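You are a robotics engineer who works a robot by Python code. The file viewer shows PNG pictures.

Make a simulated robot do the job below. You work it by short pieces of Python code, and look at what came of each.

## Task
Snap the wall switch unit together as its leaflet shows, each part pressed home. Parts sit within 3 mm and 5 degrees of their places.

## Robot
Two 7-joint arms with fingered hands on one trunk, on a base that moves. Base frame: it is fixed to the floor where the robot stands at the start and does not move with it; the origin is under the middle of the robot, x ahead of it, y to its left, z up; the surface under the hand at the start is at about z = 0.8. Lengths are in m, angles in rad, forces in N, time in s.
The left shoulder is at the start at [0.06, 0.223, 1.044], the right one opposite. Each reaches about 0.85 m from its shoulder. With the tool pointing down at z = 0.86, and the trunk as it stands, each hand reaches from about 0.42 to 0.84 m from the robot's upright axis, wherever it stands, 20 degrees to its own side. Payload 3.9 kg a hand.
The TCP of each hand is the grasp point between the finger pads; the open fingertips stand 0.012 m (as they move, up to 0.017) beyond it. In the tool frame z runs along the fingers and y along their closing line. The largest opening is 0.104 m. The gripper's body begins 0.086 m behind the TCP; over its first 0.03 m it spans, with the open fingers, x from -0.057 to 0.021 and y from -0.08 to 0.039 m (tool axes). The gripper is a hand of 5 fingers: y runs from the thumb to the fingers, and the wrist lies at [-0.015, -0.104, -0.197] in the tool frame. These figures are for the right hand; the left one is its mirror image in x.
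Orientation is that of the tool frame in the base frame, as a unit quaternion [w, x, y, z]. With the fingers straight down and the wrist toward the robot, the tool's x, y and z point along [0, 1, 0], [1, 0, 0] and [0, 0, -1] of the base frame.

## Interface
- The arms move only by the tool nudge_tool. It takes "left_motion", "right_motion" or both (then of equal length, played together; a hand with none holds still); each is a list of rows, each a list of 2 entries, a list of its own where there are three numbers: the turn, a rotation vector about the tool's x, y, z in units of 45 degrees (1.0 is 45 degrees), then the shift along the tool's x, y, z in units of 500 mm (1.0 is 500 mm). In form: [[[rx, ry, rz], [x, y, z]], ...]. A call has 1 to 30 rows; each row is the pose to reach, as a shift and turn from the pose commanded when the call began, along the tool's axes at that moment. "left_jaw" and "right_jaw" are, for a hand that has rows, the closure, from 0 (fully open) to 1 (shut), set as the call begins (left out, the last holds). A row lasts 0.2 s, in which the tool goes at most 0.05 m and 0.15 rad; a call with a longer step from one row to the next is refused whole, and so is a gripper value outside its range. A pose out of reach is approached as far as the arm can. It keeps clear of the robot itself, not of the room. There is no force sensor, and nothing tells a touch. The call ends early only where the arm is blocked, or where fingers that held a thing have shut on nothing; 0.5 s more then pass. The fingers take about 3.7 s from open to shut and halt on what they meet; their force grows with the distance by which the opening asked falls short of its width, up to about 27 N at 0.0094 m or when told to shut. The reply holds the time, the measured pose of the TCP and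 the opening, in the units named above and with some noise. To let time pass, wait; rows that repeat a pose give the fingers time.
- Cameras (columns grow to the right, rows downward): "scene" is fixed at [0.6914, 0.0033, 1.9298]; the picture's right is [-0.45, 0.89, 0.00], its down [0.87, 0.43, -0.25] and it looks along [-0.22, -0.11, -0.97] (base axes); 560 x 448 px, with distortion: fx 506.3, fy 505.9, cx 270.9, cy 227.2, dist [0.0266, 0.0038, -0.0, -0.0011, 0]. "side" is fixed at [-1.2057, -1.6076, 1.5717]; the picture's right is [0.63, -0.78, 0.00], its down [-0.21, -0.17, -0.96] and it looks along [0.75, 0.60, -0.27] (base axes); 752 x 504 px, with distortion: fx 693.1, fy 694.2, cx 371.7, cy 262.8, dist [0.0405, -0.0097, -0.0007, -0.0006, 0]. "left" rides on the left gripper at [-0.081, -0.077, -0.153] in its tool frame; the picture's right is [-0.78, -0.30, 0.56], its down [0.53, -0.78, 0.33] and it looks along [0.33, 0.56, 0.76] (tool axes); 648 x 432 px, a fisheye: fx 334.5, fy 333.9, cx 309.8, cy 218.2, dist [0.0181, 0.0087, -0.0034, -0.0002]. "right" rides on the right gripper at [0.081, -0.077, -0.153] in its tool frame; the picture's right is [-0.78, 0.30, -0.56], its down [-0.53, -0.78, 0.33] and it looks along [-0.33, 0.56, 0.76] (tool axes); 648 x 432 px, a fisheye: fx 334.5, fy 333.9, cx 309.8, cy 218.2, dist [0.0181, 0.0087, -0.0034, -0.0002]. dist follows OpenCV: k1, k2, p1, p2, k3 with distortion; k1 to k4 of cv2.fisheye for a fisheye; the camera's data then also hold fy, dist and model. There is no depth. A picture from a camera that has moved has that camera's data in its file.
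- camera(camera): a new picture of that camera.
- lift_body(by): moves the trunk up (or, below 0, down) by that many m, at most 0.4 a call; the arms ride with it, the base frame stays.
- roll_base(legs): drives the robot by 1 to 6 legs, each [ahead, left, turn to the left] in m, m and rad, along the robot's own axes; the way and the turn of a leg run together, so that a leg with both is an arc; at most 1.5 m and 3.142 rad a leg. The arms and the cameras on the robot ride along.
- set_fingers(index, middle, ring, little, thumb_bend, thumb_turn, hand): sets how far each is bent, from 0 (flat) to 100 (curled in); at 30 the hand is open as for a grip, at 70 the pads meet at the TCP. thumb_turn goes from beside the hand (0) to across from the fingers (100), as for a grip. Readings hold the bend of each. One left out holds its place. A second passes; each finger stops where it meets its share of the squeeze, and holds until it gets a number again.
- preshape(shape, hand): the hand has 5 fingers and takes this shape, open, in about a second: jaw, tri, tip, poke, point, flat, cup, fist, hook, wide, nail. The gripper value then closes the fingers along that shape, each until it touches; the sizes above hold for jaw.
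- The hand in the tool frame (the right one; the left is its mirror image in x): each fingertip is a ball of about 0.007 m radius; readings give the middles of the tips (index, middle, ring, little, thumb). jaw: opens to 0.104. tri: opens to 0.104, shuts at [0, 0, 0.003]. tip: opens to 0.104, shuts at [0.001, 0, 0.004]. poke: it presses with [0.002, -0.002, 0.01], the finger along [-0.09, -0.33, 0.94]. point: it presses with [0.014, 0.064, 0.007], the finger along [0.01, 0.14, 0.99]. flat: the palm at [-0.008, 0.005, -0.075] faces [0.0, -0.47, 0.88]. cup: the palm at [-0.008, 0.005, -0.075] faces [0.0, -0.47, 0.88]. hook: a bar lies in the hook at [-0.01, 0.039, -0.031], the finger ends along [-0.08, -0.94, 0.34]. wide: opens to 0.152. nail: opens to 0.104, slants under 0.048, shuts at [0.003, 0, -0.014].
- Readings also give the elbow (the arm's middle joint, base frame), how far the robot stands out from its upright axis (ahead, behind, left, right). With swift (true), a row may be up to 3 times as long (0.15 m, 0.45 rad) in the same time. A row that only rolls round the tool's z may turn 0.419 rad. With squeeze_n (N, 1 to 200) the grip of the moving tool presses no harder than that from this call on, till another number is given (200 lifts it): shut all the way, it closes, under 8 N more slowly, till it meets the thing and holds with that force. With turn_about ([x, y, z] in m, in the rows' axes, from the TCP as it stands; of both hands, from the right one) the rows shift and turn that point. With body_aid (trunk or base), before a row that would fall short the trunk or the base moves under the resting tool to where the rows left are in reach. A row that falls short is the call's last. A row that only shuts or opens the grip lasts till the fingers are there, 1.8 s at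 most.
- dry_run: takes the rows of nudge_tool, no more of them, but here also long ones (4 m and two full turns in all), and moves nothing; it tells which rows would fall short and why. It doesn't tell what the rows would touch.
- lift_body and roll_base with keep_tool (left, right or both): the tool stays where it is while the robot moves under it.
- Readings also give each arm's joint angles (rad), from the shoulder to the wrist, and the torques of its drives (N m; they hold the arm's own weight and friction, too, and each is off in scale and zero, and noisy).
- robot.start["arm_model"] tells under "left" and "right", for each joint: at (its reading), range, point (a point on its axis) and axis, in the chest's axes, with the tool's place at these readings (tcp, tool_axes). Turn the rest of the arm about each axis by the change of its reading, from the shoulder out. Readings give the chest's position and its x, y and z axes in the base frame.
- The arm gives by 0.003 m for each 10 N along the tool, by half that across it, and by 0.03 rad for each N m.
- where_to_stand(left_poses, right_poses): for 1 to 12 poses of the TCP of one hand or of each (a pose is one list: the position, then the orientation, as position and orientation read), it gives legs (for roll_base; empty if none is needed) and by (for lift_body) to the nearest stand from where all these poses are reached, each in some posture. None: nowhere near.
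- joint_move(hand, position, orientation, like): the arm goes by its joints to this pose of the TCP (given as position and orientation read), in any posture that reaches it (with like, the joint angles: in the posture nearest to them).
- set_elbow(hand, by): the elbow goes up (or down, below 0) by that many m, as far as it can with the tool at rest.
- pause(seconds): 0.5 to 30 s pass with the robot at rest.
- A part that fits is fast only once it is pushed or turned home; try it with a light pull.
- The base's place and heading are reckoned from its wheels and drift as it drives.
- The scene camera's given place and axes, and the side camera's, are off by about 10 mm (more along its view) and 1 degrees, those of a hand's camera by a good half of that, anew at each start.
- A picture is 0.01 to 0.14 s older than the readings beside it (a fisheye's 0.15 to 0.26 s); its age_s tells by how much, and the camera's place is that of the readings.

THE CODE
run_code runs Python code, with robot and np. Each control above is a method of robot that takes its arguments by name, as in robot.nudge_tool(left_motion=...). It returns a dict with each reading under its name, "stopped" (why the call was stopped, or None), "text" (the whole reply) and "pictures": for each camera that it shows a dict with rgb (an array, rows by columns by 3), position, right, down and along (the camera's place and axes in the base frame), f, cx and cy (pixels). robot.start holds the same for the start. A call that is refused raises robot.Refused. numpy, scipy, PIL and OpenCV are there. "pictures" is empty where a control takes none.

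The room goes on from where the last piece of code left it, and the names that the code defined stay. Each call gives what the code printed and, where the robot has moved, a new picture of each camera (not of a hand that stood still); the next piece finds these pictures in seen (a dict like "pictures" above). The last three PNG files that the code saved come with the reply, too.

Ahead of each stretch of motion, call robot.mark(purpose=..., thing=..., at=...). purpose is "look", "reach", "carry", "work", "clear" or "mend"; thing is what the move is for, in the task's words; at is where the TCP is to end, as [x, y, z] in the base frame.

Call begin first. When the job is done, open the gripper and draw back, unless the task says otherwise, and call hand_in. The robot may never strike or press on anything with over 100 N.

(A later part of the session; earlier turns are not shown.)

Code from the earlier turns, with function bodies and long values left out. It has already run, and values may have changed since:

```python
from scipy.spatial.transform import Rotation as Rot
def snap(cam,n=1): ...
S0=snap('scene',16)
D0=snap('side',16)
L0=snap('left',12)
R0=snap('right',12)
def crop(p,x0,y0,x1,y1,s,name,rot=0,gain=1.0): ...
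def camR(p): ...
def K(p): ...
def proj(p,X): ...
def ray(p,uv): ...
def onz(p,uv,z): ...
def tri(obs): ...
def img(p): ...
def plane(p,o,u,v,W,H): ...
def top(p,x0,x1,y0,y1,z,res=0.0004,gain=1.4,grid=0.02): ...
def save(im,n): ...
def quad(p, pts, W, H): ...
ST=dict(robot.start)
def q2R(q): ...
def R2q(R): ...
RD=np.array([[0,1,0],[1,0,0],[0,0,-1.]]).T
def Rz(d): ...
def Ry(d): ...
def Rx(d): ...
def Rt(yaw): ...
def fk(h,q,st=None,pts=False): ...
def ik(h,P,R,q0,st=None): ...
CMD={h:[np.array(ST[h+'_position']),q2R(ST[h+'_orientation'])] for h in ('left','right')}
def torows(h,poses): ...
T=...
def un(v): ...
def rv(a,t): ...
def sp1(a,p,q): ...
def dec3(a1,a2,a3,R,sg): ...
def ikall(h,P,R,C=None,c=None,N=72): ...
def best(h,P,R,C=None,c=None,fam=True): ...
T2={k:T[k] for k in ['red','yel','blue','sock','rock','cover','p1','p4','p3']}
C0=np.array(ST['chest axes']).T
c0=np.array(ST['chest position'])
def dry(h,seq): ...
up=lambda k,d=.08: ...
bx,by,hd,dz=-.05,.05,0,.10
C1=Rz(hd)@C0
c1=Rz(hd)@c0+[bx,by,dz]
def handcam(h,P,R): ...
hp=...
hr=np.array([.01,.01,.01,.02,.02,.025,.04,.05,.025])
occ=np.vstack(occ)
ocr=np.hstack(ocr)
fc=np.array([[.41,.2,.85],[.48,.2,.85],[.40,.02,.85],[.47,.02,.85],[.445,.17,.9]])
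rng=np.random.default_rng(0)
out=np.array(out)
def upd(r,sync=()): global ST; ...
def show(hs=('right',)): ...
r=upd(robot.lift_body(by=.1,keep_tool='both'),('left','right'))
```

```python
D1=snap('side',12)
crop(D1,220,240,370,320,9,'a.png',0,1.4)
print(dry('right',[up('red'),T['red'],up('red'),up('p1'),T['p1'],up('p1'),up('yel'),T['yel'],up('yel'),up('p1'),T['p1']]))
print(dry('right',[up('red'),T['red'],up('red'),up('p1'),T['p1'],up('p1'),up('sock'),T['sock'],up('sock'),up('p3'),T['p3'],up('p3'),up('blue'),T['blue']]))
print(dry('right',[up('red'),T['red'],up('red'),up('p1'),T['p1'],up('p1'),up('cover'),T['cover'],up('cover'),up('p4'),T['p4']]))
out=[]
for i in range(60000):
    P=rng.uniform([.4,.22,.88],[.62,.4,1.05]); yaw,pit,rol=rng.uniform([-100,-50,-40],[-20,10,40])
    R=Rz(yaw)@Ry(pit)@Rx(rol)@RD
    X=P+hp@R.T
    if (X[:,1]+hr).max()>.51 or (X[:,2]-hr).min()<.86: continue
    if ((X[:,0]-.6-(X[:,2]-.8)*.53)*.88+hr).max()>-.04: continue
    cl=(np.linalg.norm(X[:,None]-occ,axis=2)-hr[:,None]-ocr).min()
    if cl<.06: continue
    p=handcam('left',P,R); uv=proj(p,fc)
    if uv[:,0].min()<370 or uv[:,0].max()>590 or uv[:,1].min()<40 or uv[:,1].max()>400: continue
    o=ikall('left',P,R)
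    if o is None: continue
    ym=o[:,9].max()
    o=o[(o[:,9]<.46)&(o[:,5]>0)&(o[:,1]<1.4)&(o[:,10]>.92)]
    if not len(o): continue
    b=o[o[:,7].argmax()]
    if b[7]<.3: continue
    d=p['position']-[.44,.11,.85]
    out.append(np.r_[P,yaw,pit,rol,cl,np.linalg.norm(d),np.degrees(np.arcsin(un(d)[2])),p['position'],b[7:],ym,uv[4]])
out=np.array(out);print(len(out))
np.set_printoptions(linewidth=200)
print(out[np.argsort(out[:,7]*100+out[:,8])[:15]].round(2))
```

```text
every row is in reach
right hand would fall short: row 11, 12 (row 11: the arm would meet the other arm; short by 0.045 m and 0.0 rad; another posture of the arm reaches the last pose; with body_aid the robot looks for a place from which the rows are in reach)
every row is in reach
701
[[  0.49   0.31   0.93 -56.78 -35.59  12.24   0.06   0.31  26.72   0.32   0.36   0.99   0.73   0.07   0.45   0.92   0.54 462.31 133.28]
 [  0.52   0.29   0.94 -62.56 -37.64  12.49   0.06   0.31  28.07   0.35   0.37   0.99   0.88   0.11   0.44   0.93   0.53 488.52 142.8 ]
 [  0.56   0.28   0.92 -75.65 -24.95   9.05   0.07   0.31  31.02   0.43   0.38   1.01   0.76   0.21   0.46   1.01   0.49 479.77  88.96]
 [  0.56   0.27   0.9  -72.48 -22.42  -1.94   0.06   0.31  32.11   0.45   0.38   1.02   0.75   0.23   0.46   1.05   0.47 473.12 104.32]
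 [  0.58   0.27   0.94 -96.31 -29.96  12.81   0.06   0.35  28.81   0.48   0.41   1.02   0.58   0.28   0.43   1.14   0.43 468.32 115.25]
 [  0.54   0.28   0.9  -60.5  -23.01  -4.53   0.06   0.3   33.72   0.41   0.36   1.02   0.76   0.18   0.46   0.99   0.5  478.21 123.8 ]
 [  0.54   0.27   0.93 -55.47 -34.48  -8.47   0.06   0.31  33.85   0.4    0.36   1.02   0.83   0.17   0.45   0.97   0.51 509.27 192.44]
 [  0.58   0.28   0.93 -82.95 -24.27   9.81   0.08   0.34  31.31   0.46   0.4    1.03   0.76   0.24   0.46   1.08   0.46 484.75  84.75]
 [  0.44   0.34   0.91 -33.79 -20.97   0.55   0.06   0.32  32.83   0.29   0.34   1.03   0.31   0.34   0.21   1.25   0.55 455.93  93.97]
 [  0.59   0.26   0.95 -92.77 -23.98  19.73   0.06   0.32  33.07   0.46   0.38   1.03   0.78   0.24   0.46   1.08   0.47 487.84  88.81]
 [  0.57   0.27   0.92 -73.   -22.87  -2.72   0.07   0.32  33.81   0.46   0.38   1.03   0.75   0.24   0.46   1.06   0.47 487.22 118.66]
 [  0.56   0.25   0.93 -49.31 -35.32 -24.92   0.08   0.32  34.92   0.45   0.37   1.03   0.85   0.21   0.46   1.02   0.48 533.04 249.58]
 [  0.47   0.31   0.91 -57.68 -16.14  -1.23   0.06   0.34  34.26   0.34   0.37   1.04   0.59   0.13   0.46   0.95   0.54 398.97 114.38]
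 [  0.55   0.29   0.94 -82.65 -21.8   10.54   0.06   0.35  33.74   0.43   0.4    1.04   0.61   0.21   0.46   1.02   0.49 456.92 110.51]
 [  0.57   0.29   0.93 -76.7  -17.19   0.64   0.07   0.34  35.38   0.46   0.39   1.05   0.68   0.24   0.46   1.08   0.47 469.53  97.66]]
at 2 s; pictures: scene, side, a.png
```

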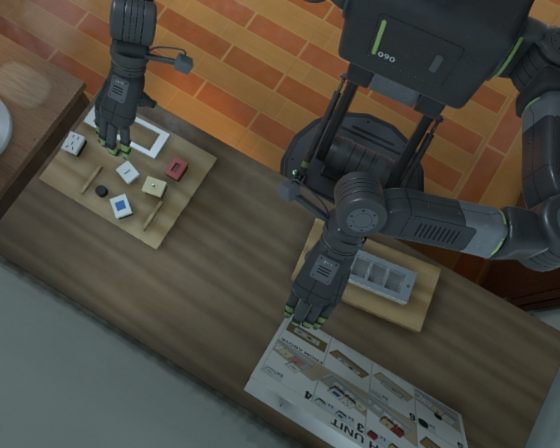

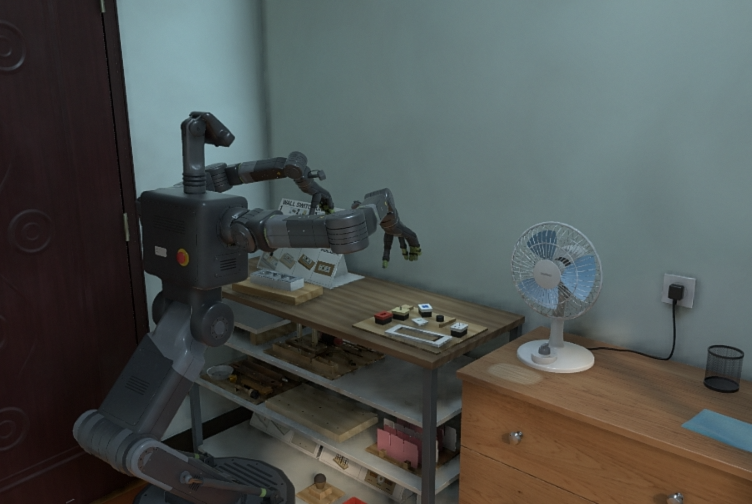

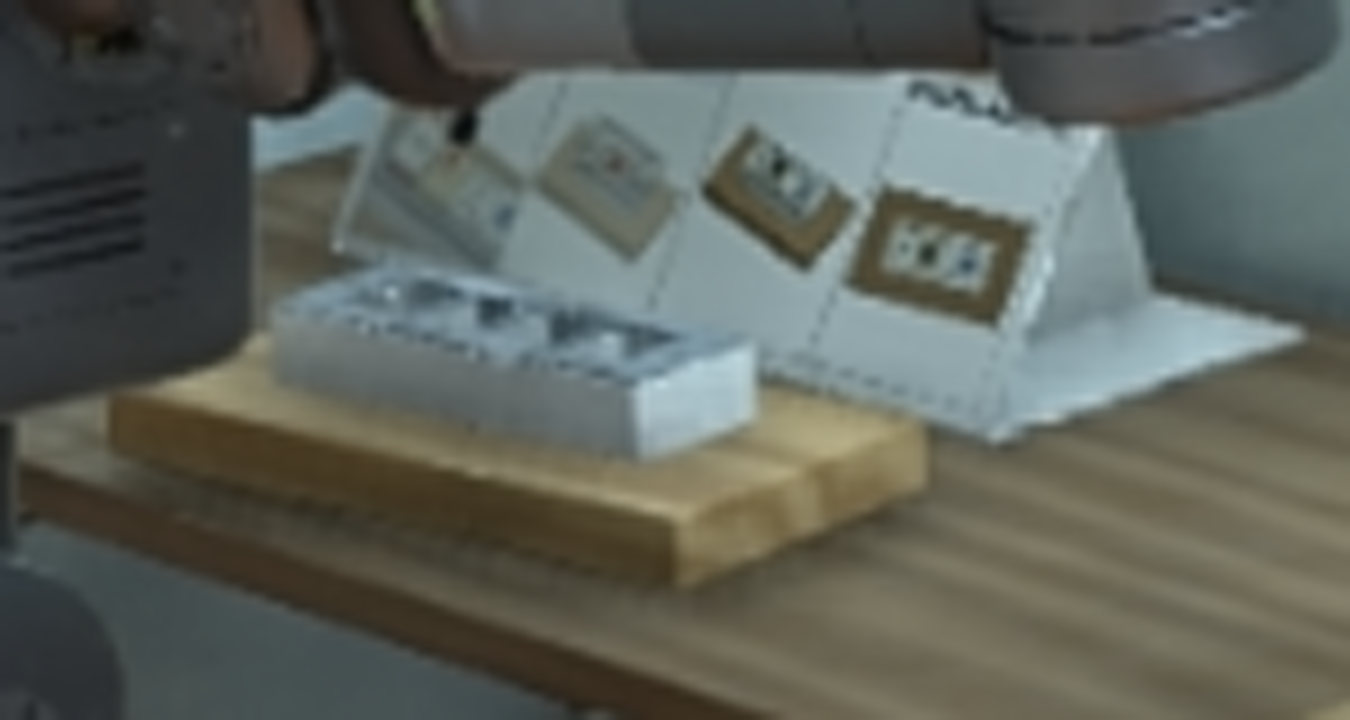

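```python
from scipy.spatial.transform import Slerp
from scipy.ndimage import gaussian_filter1d
def dense(h,wps,blend=.025):
    Ps=[CMD[h][0]]+[np.array(w[0],float) for w in wps]; Rs=[CMD[h][1]]+[Rt(w[1]) if np.isscalar(w[1]) else w[1] for w in wps]
    s=[0]
    for i in range(len(wps)):
        s.append(s[-1]+max(np.linalg.norm(Ps[i+1]-Ps[i]),Rot.from_matrix(Rs[i+1]@Rs[i].T).magnitude()/3,1e-5))
    s=np.array(s); u=np.linspace(0,s[-1],400)
    P=np.stack([np.interp(u,s,np.array(Ps)[:,k]) for k in range(3)],1)
    Q=Slerp(s,Rot.from_matrix(Rs))(np.clip(u,0,s[-1])).as_quat()
    for i in range(1,len(Q)):
        if Q[i]@Q[i-1]<0: Q[i]*=-1
    if blend and len(wps)>1:
        A=np.c_[P,Q]; B=np.vstack([2*A[0]-A[:0:-1],A,2*A[-1]-A[-2::-1]])
        A=gaussian_filter1d(B,blend/(u[1]-u[0]),axis=0,mode='nearest')[399:799]; P=A[:,:3];Q=A[:,3:]
        P[-1]=Ps[-1]
    return u,P,Q
def prof(n):
    v=np.ones(n); k=min(3,n//2)
    for i in range(k): v[i]=v[-1-i]=(i+.7)/(k+.5)
    return np.cumsum(v)/v.sum()
def nrows(L,step):
    n=1
    while np.diff(np.r_[0,prof(n)]).max()*L>step: n+=1
    return n
def sample(d,n):
    u,P,Q=d; t=prof(n)*u[-1]
    return [(np.array([np.interp(x,u,P[:,k]) for k in range(3)]),Rot.from_quat([np.interp(x,u,Q[:,k]) for k in range(4)]).as_matrix()) for x in t]
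def go(right=None,left=None,step=.045,blend=.025,dryrun=False,hold=0,pre=0,sync=True,**kw):
    D={h:dense(h,w,blend) for h,w in(('right',right),('left',left)) if w}
    n=max(nrows(d[0][-1],step) for d in D.values())
    PS={h:[tuple(CMD[h])]*pre+sample(d,n) for h,d in D.items()}
    for h in PS: PS[h]+=[PS[h][-1]]*hold
    a={h+'_motion':torows(h,PS[h]) for h in PS}
    if dryrun: 
        print(n,robot.dry_run(**a)['text']); return PS
    r=robot.nudge_tool(**a,**kw)
    for h in PS: CMD[h]=list(PS[h][-1])
    upd(r); show(list(PS))
    if r['stopped']: print(r['text'])
    if sync or r['stopped']: upd(r,list(PS))
    return r
for i in range(4):
    p=robot.camera(camera='right')['pictures']['right']; print(p['position'],p['along'])
RL=Rz(-75)@Ry(-25)@Rx(8)@RD; PL=np.array([.545,.29,.92])
RLm=Rz(-15)@Ry(-18)@Rx(3)@RD; PLm=np.array([.545,.23,1.01])
_=go(right=[([.445,-.405,.965],45),([.473,-.393,.89],97)],left=[(PLm,RLm),(PL,RL)],dryrun=True)
for P,R in _['left']:
    X=P+hp@R.T;o=ikall('left',P,R)
    print(P,'leaflet clr',-((X[:,0]-.6-(X[:,2]-.8)*.53)*.88+hr).max().round(3),'ymax',(X[:,1]+hr).max().round(3),'elbow ymax',o[:,9].max().round(2))
```

```text
[ 0.3395 -0.3366  1.1656] [ 0.5552 -0.332  -0.7626]
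[ 0.3395 -0.3366  1.1656] [ 0.5552 -0.332  -0.7626]
[ 0.3395 -0.3366  1.1656] [ 0.5552 -0.332  -0.7626]
[ 0.3395 -0.3366  1.1656] [ 0.5552 -0.332  -0.7626]
16 left hand would fall short: row 10, 11, 12, 13, 14, 15, 16 (row 10: joint 7 at its end (1 is at the shoulder); short by 0.006 m and 0.052 rad; another posture of the arm reaches the last pose; with body_aid the robot looks for a place from which the rows are in reach)
left fingertips at the last pose, as now bent (base frame): [[0.554, 0.236, 0.943], [0.57, 0.24, 0.944], [0.586, 0.246, 0.951], [0.594, 0.26, 0.968], [0.532, 0.341, 0.895]]
right fingertips at the last pose, as now bent (base frame): [[0.459, -0.335, 0.89], [0.476, -0.332, 0.889], [0.493, -0.33, 0.893], [0.508, -0.33, 0.912], [0.48, -0.451, 0.891]]
[0.5513 0.0224 1.0631] leaflet clr 0.102 ymax 0.088 elbow ymax 0.32
[0.5507 0.0429 1.0579] leaflet clr 0.101 ymax 0.111 elbow ymax 0.34
[0.5497 0.0756 1.0495] leaflet clr 0.099 ymax 0.148 elbow ymax 0.38
[0.5484 0.118  1.0387] leaflet clr 0.098 ymax 0.196 elbow ymax 0.42
[0.5471 0.1603 1.0278] leaflet clr 0.097 ymax 0.245 elbow ymax 0.46
[0.5459 0.2014 1.017 ] leaflet clr 0.096 ymax 0.293 elbow ymax 0.49
[0.5451 0.2295 1.0059] leaflet clr 0.095 ymax 0.334 elbow ymax 0.51
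[0.545  0.2403 0.9944] leaflet clr 0.093 ymax 0.363 elbow ymax 0.52
[0.545  0.2481 0.9829] leaflet clr 0.089 ymax 0.39 elbow ymax 0.52
[0.545  0.2558 0.9714] leaflet clr 0.084 ymax 0.416 elbow ymax 0.52
[0.545  0.2634 0.9598] leaflet clr 0.08 ymax 0.44 elbow ymax 0.52
[0.545  0.2711 0.9483] leaflet clr 0.077 ymax 0.462 elbow ymax 0.52
[0.545  0.2788 0.9368] leaflet clr 0.075 ymax 0.483 elbow ymax 0.51
[0.545  0.2847 0.9279] leaflet clr 0.073 ymax 0.497 elbow ymax 0.51
[0.545  0.2885 0.9223] leaflet clr 0.073 ymax 0.505 elbow ymax 0.5
[0.545 0.29  0.92 ] leaflet clr 0.073 ymax 0.508 elbow ymax 0.5
at 2 s; pictures: scene, side
```

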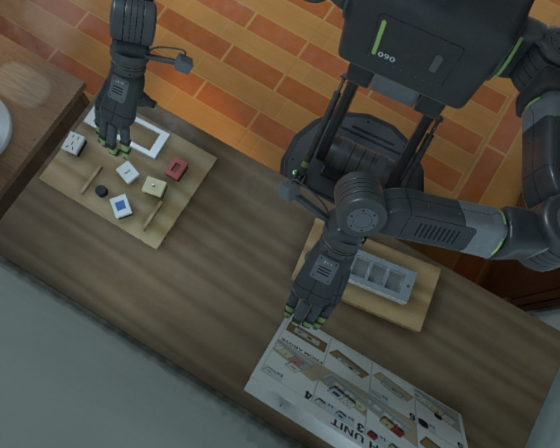

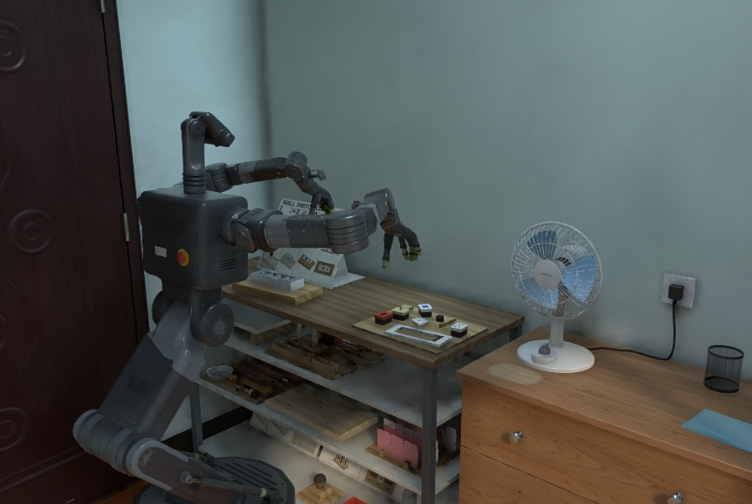

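```python
for P,R in((PLm,RLm),(PL,RL)):
    o=ikall('left',P,R,N=24); o=o[(o[:,5]>0)&(o[:,1]<1.57)&(o[:,9]>.25)]; print(o.round(2))
print(dry('left',[([.53,.22,1.0],Rz(-50)@Ry(-5)@RD),(PL,RL)]))
print(dry('left',[(PL,RL)]))
print(dry('left',[([.56,.28,.90],Rz(-72)@Ry(-20)@Rx(-2)@RD)]))
```

```text
[[ 1.42  1.08 -1.28  2.02 -2.3   1.01 -2.33  0.5   0.19  0.5   1.12]
 [ 1.87  1.08 -1.83  2.02 -2.28  0.83 -2.15  0.5   0.19  0.5   1.19]
 [ 2.24  0.98 -2.3   2.02 -2.32  0.66 -1.92  0.27  0.19  0.49  1.25]
 [ 2.45  0.81 -2.62  2.02 -2.45  0.5  -1.62 -0.05  0.19  0.45  1.31]
 [ 2.56  0.62 -2.85  2.02 -2.74  0.38 -1.16 -0.28  0.2   0.41  1.36]
 [ 2.61  0.41 -3.02  2.02  3.07  0.34 -0.51 -0.46  0.21  0.35  1.39]
 [ 2.62  0.2   3.1   2.02  2.63  0.41  0.09 -0.54  0.22  0.29  1.41]
 [ 0.7   0.18  0.05  2.02 -2.78  1.7   3.02 -0.02  0.23  0.28  0.91]
 [ 0.7   0.4  -0.11  2.02 -2.63  1.6  -3.06 -0.05  0.22  0.35  0.92]
 [ 0.75  0.6  -0.28  2.02 -2.51  1.48 -2.86  0.14  0.21  0.4   0.96]
 [ 0.86  0.8  -0.5   2.02 -2.42  1.33 -2.68  0.32  0.21  0.45  1.  ]
 [ 1.06  0.97 -0.82  2.02 -2.34  1.18 -2.51  0.49  0.2   0.48  1.06]]
[[ 1.03  1.02 -0.95  1.29 -0.87  1.08  1.72  0.93  0.19  0.49  1.06]
 [ 1.31  1.07 -1.41  1.29 -0.59  0.97  1.58  1.03  0.19  0.5   1.1 ]
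 [ 1.62  1.06 -1.9   1.29 -0.28  0.9   1.39  0.67  0.2   0.5   1.15]
 [ 1.87  0.98 -2.33  1.29  0.06  0.89  1.19  0.24  0.22  0.49  1.19]
 [ 2.02  0.86 -2.66  1.29  0.39  0.92  0.98 -0.1   0.23  0.47  1.22]
 [ 2.1   0.72 -2.93  1.29  0.69  1.01  0.81 -0.36  0.26  0.44  1.25]
 [ 2.12  0.57  3.13  1.29  0.96  1.13  0.69 -0.56  0.28  0.4   1.27]
 [ 2.1   0.42  2.92  1.29  1.19  1.27  0.61 -0.36  0.3   0.36  1.27]
 [ 2.05  0.28  2.73  1.29  1.41  1.43  0.56 -0.16  0.32  0.32  1.26]
 [ 1.97  0.15  2.53  1.29  1.61  1.59  0.55  0.04  0.33  0.28  1.25]
 [ 0.92  0.07  0.74  1.29 -2.46  2.11  1.63 -0.1   0.28  0.26  0.95]
 [ 0.83  0.19  0.54  1.29 -2.2   1.99  1.75  0.01  0.26  0.3   0.94]
 [ 0.76  0.33  0.34  1.29 -1.96  1.85  1.84  0.16  0.24  0.33  0.93]
 [ 0.72  0.47  0.15  1.29 -1.75  1.69  1.88  0.31  0.22  0.37  0.94]
 [ 0.72  0.62 -0.06  1.29 -1.54  1.53  1.9   0.48  0.2   0.41  0.95]
 [ 0.75  0.77 -0.3   1.29 -1.33  1.37  1.87  0.64  0.19  0.45  0.98]
 [ 0.85  0.91 -0.59  1.29 -1.11  1.22  1.82  0.79  0.19  0.47  1.02]]
left hand would fall short: row 1, 2 (row 1: joint 7 at its end (1 is at the shoulder); short by 0.035 m and 0.157 rad; another posture of the arm reaches the last pose; with body_aid the robot looks for a place from which the rows are in reach)
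left hand would fall short: row 1 (row 1: joint 7 at its end (1 is at the shoulder); short by 0.131 m and 0.576 rad; another posture of the arm reaches the last pose; with body_aid the robot looks for a place from which the rows are in reach)
left hand would fall short: row 1 (row 1: joint 7 at its end (1 is at the shoulder); short by 0.14 m and 0.576 rad; another posture of the arm reaches the last pose; with body_aid the robot looks for a place from which the rows are in reach)
at 2 s; pictures: scene, side
```

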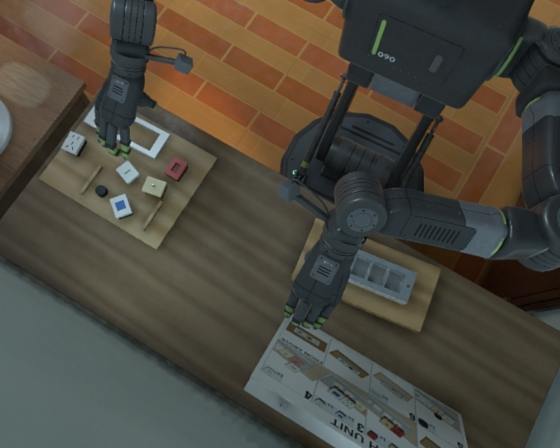

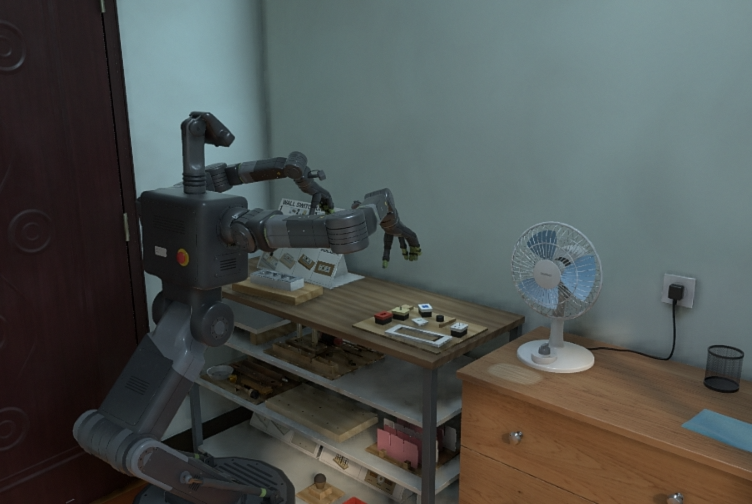

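```python
out=[]
for i in range(150000):
    P=rng.uniform([.3,.22,.87],[.62,.45,1.1]); yaw,pit,rol=rng.uniform([-80,-40,-60],[0,40,60])
    R=Rz(yaw)@Ry(pit)@Rx(rol)@RD
    X=P+hp@R.T
    if (X[:,1]+hr).max()>.51 or (X[:,2]-hr).min()<.855: continue
    if ((X[:,0]-.6-(X[:,2]-.8)*.53)*.88+hr).max()>-.04: continue
    cl=(np.linalg.norm(X[:,None]-occ,axis=2)-hr[:,None]-ocr).min()
    if cl<.06: continue
    p=handcam('left',P,R); uv=proj(p,fc)
    if uv[:,0].min()<360 or uv[:,0].max()>610 or uv[:,1].min()<30 or uv[:,1].max()>400: continue
    o=ikall('left',P,R)
    if o is None: continue
    ym=o[:,9].max()
    o=o[(o[:,5]>0)&(o[:,1]<1.4)&(o[:,10]>1.1)&(o[:,6]<0)]
    if not len(o) or ym>.51: continue
    b=o[o[:,7].argmax()]
    if b[7]<.15: continue
    d=p['position']-[.44,.11,.85]
    out.append(np.r_[P,yaw,pit,rol,cl,np.linalg.norm(d),np.degrees(np.arcsin(un(d)[2])),p['position'],b[7:],ym,uv[4]])
out=np.array(out);print(len(out))
print(out[np.argsort(out[:,7]*100+out[:,8])[:25]].round(2))
```

```text
234
[[  0.5    0.33   0.91 -10.2   37.9  -34.73   0.1    0.35  42.67   0.55   0.35   1.09   0.15   0.23   0.47   1.1    0.47 527.99 242.42]
 [  0.52   0.31   0.9   -2.63  23.95 -39.11   0.1    0.34  44.01   0.52   0.34   1.09   0.25   0.19   0.5    1.11   0.5  518.14 315.64]
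 [  0.51   0.3    0.9   -8.82  27.52 -31.27   0.08   0.32  48.74   0.52   0.3    1.09   0.24   0.21   0.49   1.11   0.49 515.98 274.06]
 [  0.53   0.27   0.92  -0.89  24.05 -44.58   0.07   0.34  47.94   0.52   0.32   1.1    0.42   0.19   0.5    1.1    0.5  455.43 354.54]
 [  0.52   0.32   0.92  -9.3   29.35 -36.54   0.1    0.37  45.28   0.54   0.35   1.11   0.16   0.22   0.48   1.11   0.48 513.88 277.71]
 [  0.51   0.26   0.92 -17.01  30.68 -38.73   0.07   0.32  51.16   0.54   0.29   1.1    0.17   0.24   0.46   1.11   0.47 457.06 290.26]
 [  0.51   0.27   0.9   -0.43  26.76 -29.37   0.08   0.3   53.09   0.52   0.27   1.09   0.5    0.21   0.49   1.12   0.49 486.65 323.09]
 [  0.53   0.34   0.93  -5.86  30.85 -32.89   0.1    0.38  45.81   0.55   0.35   1.12   0.2    0.23   0.48   1.1    0.48 524.69 281.6 ]
 [  0.5    0.26   0.91  -2.12  36.8  -25.64   0.06   0.3   54.5    0.54   0.25   1.09   0.5    0.24   0.47   1.11   0.47 465.18 297.84]
 [  0.49   0.31   0.94  -9.53  30.29 -40.33   0.06   0.37  48.2    0.52   0.34   1.12   0.26   0.2    0.5    1.11   0.5  470.4  262.34]
 [  0.52   0.29   0.95  -0.59  39.68 -46.78   0.07   0.39  46.28   0.56   0.35   1.13   0.53   0.22   0.48   1.1    0.49 424.2  318.28]
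 [  0.51   0.25   0.92  -0.74  38.18 -29.22   0.06   0.32  53.58   0.56   0.25   1.1    0.54   0.25   0.46   1.11   0.46 443.65 319.98]
 [  0.52   0.29   0.95  -4.09  32.99 -47.     0.07   0.39  47.33   0.55   0.35   1.13   0.4    0.21   0.49   1.11   0.49 434.96 316.85]
 [  0.51   0.27   0.93  -8.03  20.8  -38.57   0.06   0.34  52.33   0.51   0.31   1.12   0.29   0.2    0.5    1.11   0.5  462.39 311.15]
 [  0.51   0.26   0.92  -2.14  27.36 -31.02   0.06   0.32  55.13   0.52   0.27   1.11   0.5    0.21   0.49   1.1    0.49 463.68 315.53]
 [  0.54   0.29   0.95  -6.94  19.64 -38.49   0.09   0.37  50.38   0.53   0.33   1.13   0.24   0.21   0.49   1.1    0.49 483.19 337.98]
 [  0.51   0.26   0.93 -13.06  37.54 -29.06   0.06   0.32  55.19   0.55   0.25   1.11   0.29   0.26   0.45   1.11   0.45 456.36 275.94]
 [  0.52   0.32   0.96 -10.15  31.97 -38.03   0.09   0.39  48.52   0.55   0.34   1.14   0.21   0.24   0.47   1.11   0.48 478.37 280.59]
 [  0.54   0.29   0.97  -7.66  38.66 -44.08   0.09   0.4   48.25   0.59   0.33   1.14   0.37   0.26   0.45   1.1    0.46 428.66 313.95]
 [  0.52   0.32   0.97 -12.78  24.88 -37.34   0.08   0.39  50.43   0.52   0.35   1.15   0.15   0.21   0.49   1.11   0.49 478.08 270.25]
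 [  0.52   0.24   0.92 -16.23  18.46 -29.05   0.06   0.3   59.65   0.5    0.25   1.11   0.22   0.23   0.48   1.11   0.48 460.97 308.51]
 [  0.54   0.25   0.95  -8.23  22.36 -40.43   0.06   0.35  54.72   0.54   0.29   1.14   0.34   0.22   0.48   1.11   0.48 433.07 350.85]
 [  0.54   0.3    0.98 -10.68  33.96 -42.66   0.09   0.41  49.24   0.58   0.34   1.16   0.25   0.26   0.45   1.11   0.46 444.29 305.86]
 [  0.53   0.26   0.94  -2.34  28.42 -26.74   0.07   0.33  57.47   0.54   0.25   1.13   0.49   0.24   0.47   1.12   0.47 461.46 329.08]
 [  0.56   0.34   0.98  -2.09  29.91 -31.02   0.12   0.42  48.86   0.58   0.35   1.16   0.23   0.26   0.45   1.11   0.46 508.3  320.35]]
at 2 s; pictures: none, as the robot has not moved
```

```python
RL=Rz(-3)@Ry(27)@Rx(-37)@RD; PL=np.array([.515,.315,.90])
RLm=Rz(-3)@Ry(6)@Rx(-10)@RD; PLm=np.array([.53,.2,.99])
_=go(right=[([.445,-.405,.965],45),([.473,-.393,.89],97)],left=[(PLm,RLm),(PL,RL)],dryrun=True)
for P,R in _['left']:
    X=P+hp@R.T;o=ikall('left',P,R)
    print(P,'leaflet clr',-((X[:,0]-.6-(X[:,2]-.8)*.53)*.88+hr).max().round(3),'ymax',(X[:,1]+hr).max().round(3),'zmin',(X[:,2]-hr).min().round(3),'elbow ymax',o[:,9].max().round(2))
print('fan',tri([(D0,(556,357)),(R0,(450,360))]))
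```

```text
16 every row is in reach
left fingertips at the last pose, as now bent (base frame): [[0.567, 0.305, 0.876], [0.564, 0.319, 0.866], [0.562, 0.335, 0.859], [0.563, 0.358, 0.866], [0.462, 0.316, 0.927]]
right fingertips at the last pose, as now bent (base frame): [[0.459, -0.335, 0.89], [0.476, -0.332, 0.889], [0.493, -0.33, 0.893], [0.508, -0.33, 0.912], [0.48, -0.451, 0.891]]
[0.5509 0.0196 1.063 ] leaflet clr 0.102 ymax 0.086 zmin 1.05 elbow ymax 0.31
[0.5493 0.0335 1.0574] leaflet clr 0.1 ymax 0.102 zmin 1.044 elbow ymax 0.33
[0.5468 0.0555 1.0485] leaflet clr 0.098 ymax 0.129 zmin 1.034 elbow ymax 0.35
[0.5435 0.0841 1.0369] leaflet clr 0.095 ymax 0.163 zmin 1.022 elbow ymax 0.38
[0.5401 0.1126 1.0253] leaflet clr 0.093 ymax 0.198 zmin 1.009 elbow ymax 0.41
[0.5368 0.1412 1.0138] leaflet clr 0.09 ymax 0.232 zmin 0.997 elbow ymax 0.43
[0.5335 0.1694 1.0021] leaflet clr 0.087 ymax 0.267 zmin 0.985 elbow ymax 0.45
[0.5305 0.1952 0.9899] leaflet clr 0.084 ymax 0.3 zmin 0.971 elbow ymax 0.47
[0.5278 0.2164 0.9766] leaflet clr 0.079 ymax 0.331 zmin 0.956 elbow ymax 0.48
[0.5255 0.2349 0.9627] leaflet clr 0.074 ymax 0.362 zmin 0.939 elbow ymax 0.49
[0.5231 0.2529 0.9486] leaflet clr 0.069 ymax 0.392 zmin 0.922 elbow ymax 0.49
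[0.5208 0.2708 0.9346] leaflet clr 0.064 ymax 0.423 zmin 0.904 elbow ymax 0.5
[0.5184 0.2888 0.9205] leaflet clr 0.059 ymax 0.453 zmin 0.884 elbow ymax 0.5
[0.5166 0.3027 0.9096] leaflet clr 0.055 ymax 0.476 zmin 0.868 elbow ymax 0.5
[0.5155 0.3114 0.9028] leaflet clr 0.053 ymax 0.491 zmin 0.859 elbow ymax 0.5
[0.515 0.315 0.9  ] leaflet clr 0.052 ymax 0.497 zmin 0.855 elbow ymax 0.5
fan (array([ 0.5227, -0.8791,  0.7899]), [array([ 0.3, -0.4]), array([-0.7,  0.3])])
at 2 s; pictures: scene, side
```

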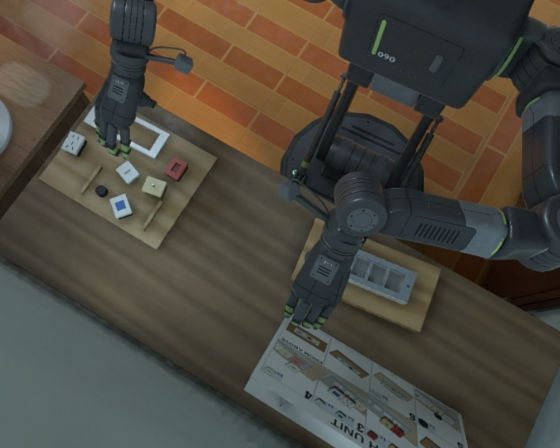

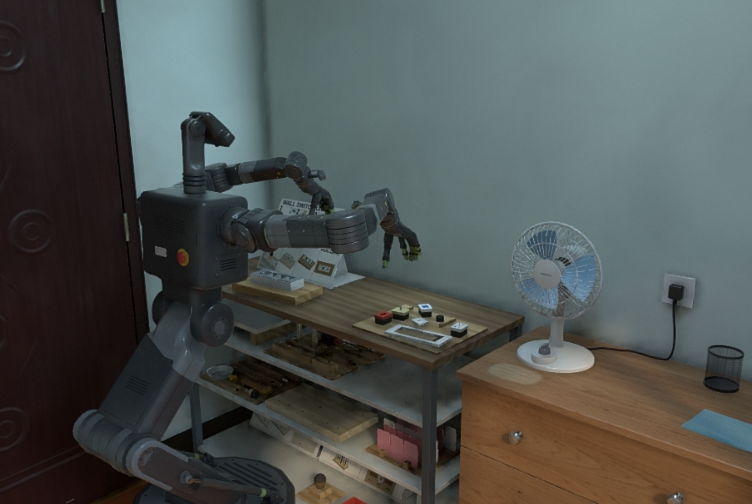

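```python
def look(cam,n=6):
    p=snap(cam,n); p['st']=dict(ST); return p
def settle():
    upd(robot.pause(seconds=.5))
robot.mark(purpose='reach',thing='yellow dimmer module',at=[.473,-.393,.83])
upd(robot.preshape(shape='tri',hand='right'))
go(right=[([.445,-.405,.96],45)],left=[(PLm,RLm)],right_jaw=.33)
settle(); show(('right','left'))
R1=look('right');L1=look('left',10)
crop(L1,100,0,648,432,2.8,'a.png',0,2.0)
```

```text
t 6.2 stopped None
right [ 0.4445 -0.4049  0.9648] err mm [-0.5  0.1  4.8] rot err deg [ 0.    0.   -0.13] w 0.0701 
 q [0.564, 1.26, -0.243, 1.719, 1.669, -1.33, -0.545] elbow [0.0904, -0.5354, 1.0718] 
 tq [9.03, 16.24, 6.4, 1.16, 0.32, 0.5, 0.05] bend [43.0, 43.0, 95.0, 96.0, 43.0, 99.0] 
 tips [[0.0091, 0.0418, 0.0049], [-0.0088, 0.0416, 0.005], [-0.0251, -0.0061, -0.0552], [-0.0356, -0.0078, -0.0617], [0.0001, -0.0433, 0.0033]]
left [0.5299 0.2001 0.9914] err mm [-0.1  0.1  1.4] rot err deg [ 0.08 -0.09 -0.13] w 0.1037 
 q [1.574, 0.913, -1.375, 1.792, -1.874, 1.25, -2.229] elbow [0.242, 0.4698, 1.146] 
 tq [15.97, -0.02, 6.43, -1.28, -0.33, -0.66, 0.02] bend [30.0, 30.0, 30.0, 30.0, 30.0, 97.0] 
 tips [[-0.0058, 0.0573, 0.003], [0.0115, 0.0588, 0.0051], [0.0283, 0.0604, -0.0005], [0.0436, 0.0568, -0.0186], [-0.0001, -0.0593, 0.0021]]
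t 6.7 stopped None
right [ 0.4446 -0.405   0.9647] err mm [ 0.1 -0.1 -0.1] rot err deg [0. 0. 0.] w 0.0701 
 q [0.564, 1.26, -0.243, 1.719, 1.669, -1.33, -0.545] elbow [0.0904, -0.5354, 1.0718] 
 tq [9.25, 15.67, 6.28, 1.04, 0.31, 0.51, 0.01] bend [43.0, 43.0, 95.0, 96.0, 43.0, 99.0] 
 tips [[0.0091, 0.0418, 0.0049], [-0.0088, 0.0416, 0.005], [-0.0251, -0.0061, -0.0552], [-0.0356, -0.0078, -0.0617], [0.0001, -0.0433, 0.0033]]
left [0.5299 0.2001 0.9914] err mm [0. 0. 0.] rot err deg [0. 0. 0.] w 0.1037 
 q [1.574, 0.913, -1.375, 1.792, -1.874, 1.25, -2.229] elbow [0.242, 0.4698, 1.146] 
 tq [15.88, -0.46, 6.33, -1.24, -0.38, -0.68, -0.01] bend [30.0, 30.0, 30.0, 30.0, 30.0, 97.0] 
 tips [[-0.0058, 0.0573, 0.003], [0.0115, 0.0588, 0.0051], [0.0283, 0.0604, -0.0005], [0.0436, 0.0568, -0.0186], [-0.0001, -0.0593, 0.0021]]
at 7 s; pictures: scene, right, left, side, a.png
```

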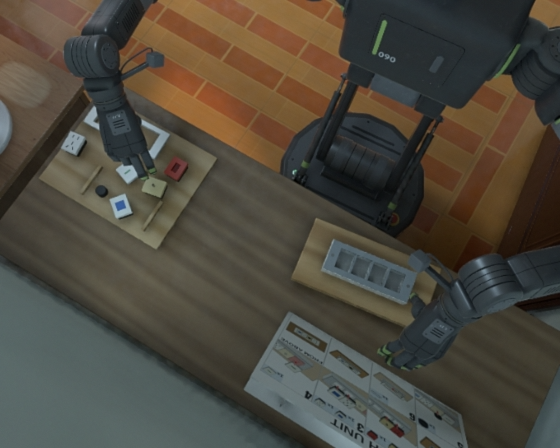

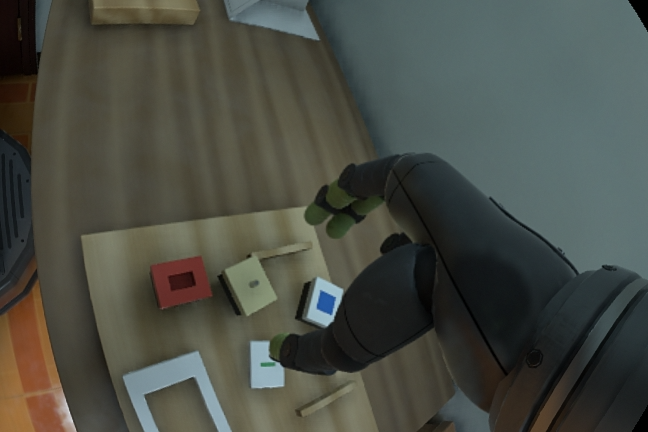

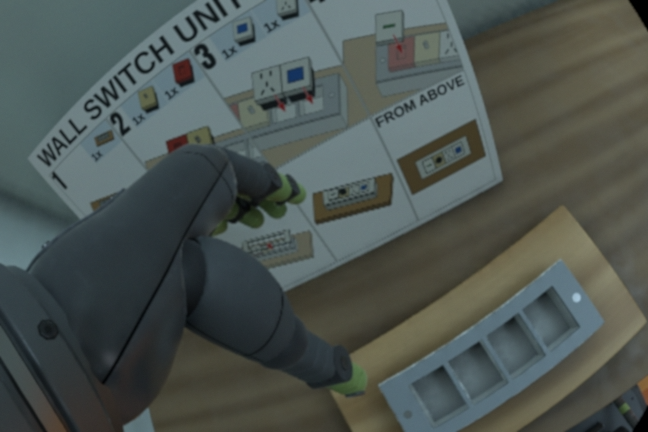

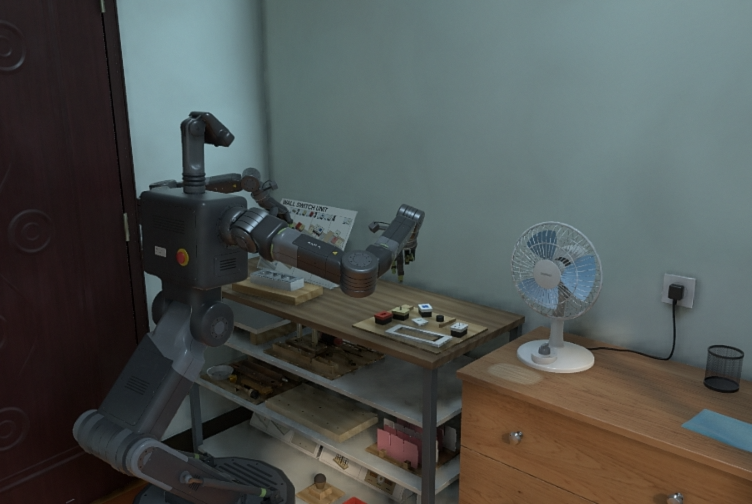

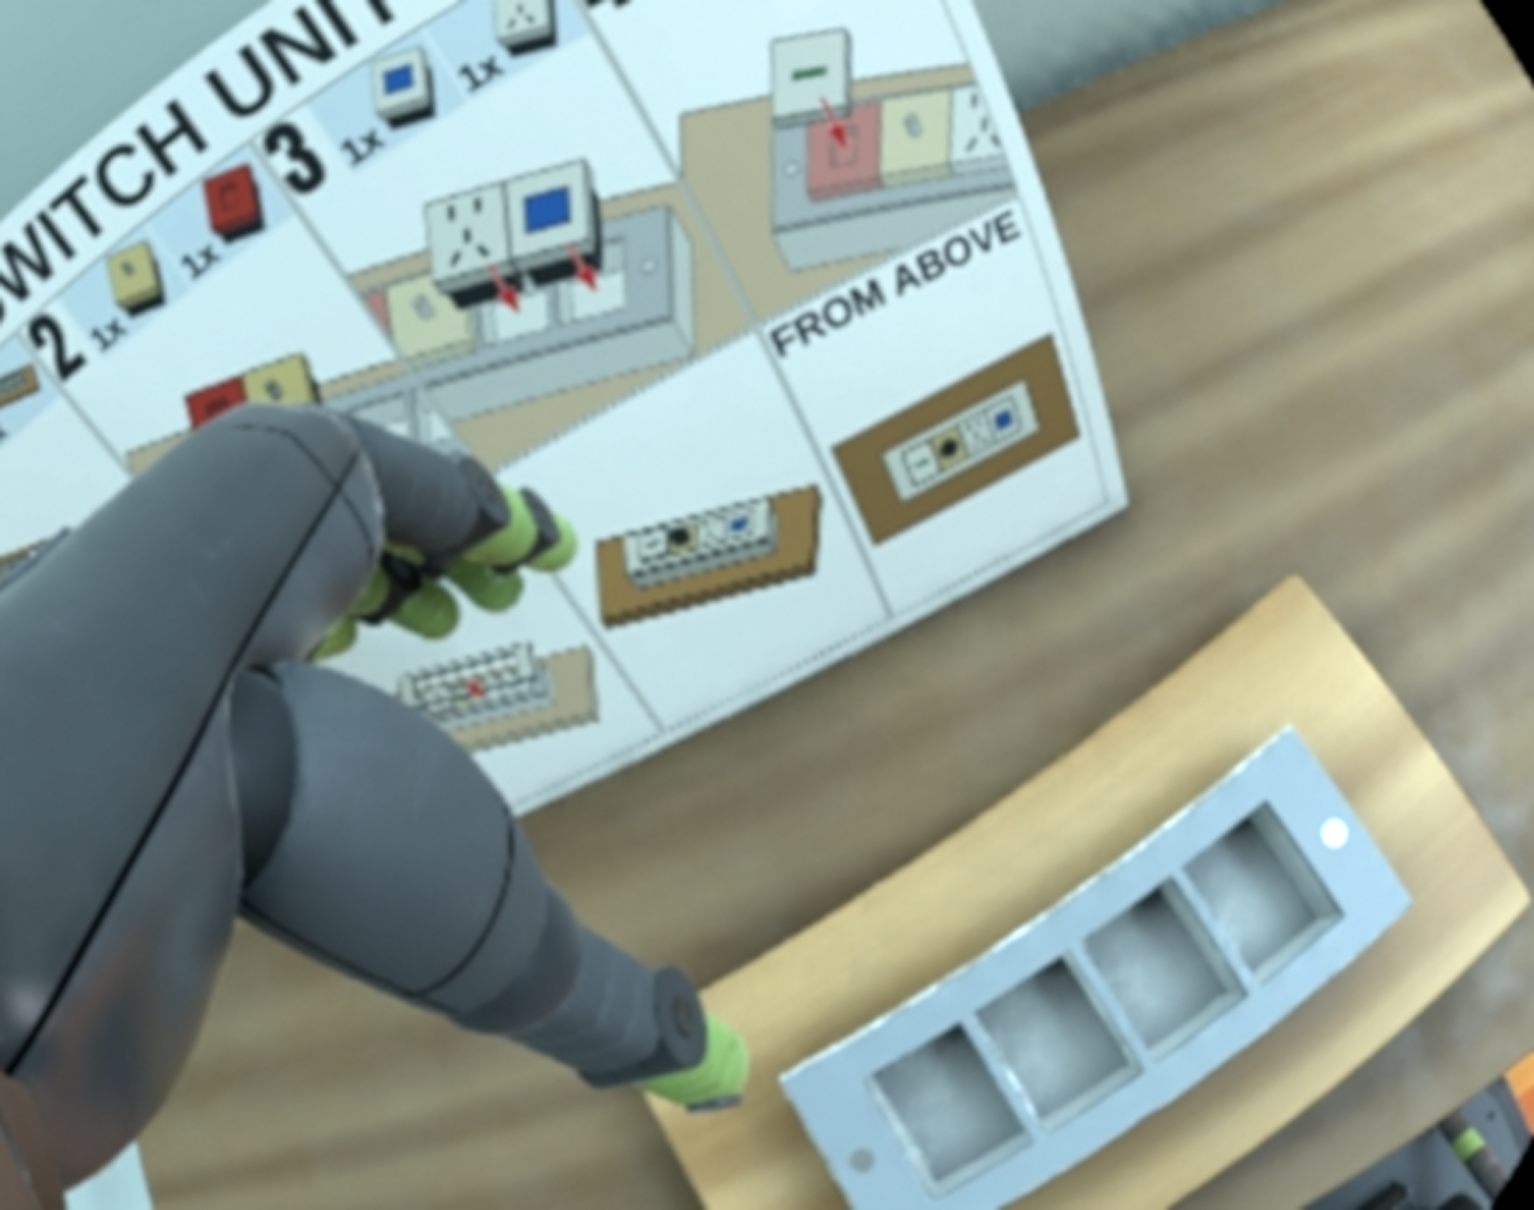

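```python
S1=look('scene',10);D2=look('side',10)
go(right=[([.473,-.393,.885],97)],left=[(PL,RL)])
R2=look('right');L2=look('left',10)
crop(R2,60,100,500,432,3.4,'a.png',0,1.6)
```

```text
t 9.0 stopped None
right [ 0.4737 -0.3921  0.8827] err mm [ 0.7  0.9 -2.3] rot err deg [ 0.24 -0.1   0.11] w 0.0701 
 q [0.92, 0.88, -0.511, 1.154, 1.641, -1.833, -1.56] elbow [0.2025, -0.4685, 1.028] 
 tq [13.7, 10.2, 4.81, 2.51, 0.52, -0.03, 0.02] bend [43.0, 43.0, 95.0, 96.0, 43.0, 99.0] 
 tips [[0.0091, 0.0418, 0.0049], [-0.0088, 0.0416, 0.005], [-0.0251, -0.0061, -0.0552], [-0.0356, -0.0078, -0.0617], [0.0001, -0.0433, 0.0033]]
left [0.5139 0.3162 0.9   ] err mm [-1.1  1.2  0. ] rot err deg [-0.   -0.23 -0.06] w 0.1037 
 q [1.278, 1.054, -1.271, 1.311, -1.253, 1.187, -2.712] elbow [0.1968, 0.498, 1.0956] 
 tq [15.4, 3.27, 5.98, -0.13, 0.39, -0.52, -0.04] bend [30.0, 30.0, 30.0, 30.0, 30.0, 97.0] 
 tips [[-0.0058, 0.0573, 0.003], [0.0115, 0.0588, 0.0051], [0.0283, 0.0604, -0.0005], [0.0436, 0.0568, -0.0186], [-0.0001, -0.0593, 0.0021]]
at 9 s; pictures: scene, right, left, side, a.png
```

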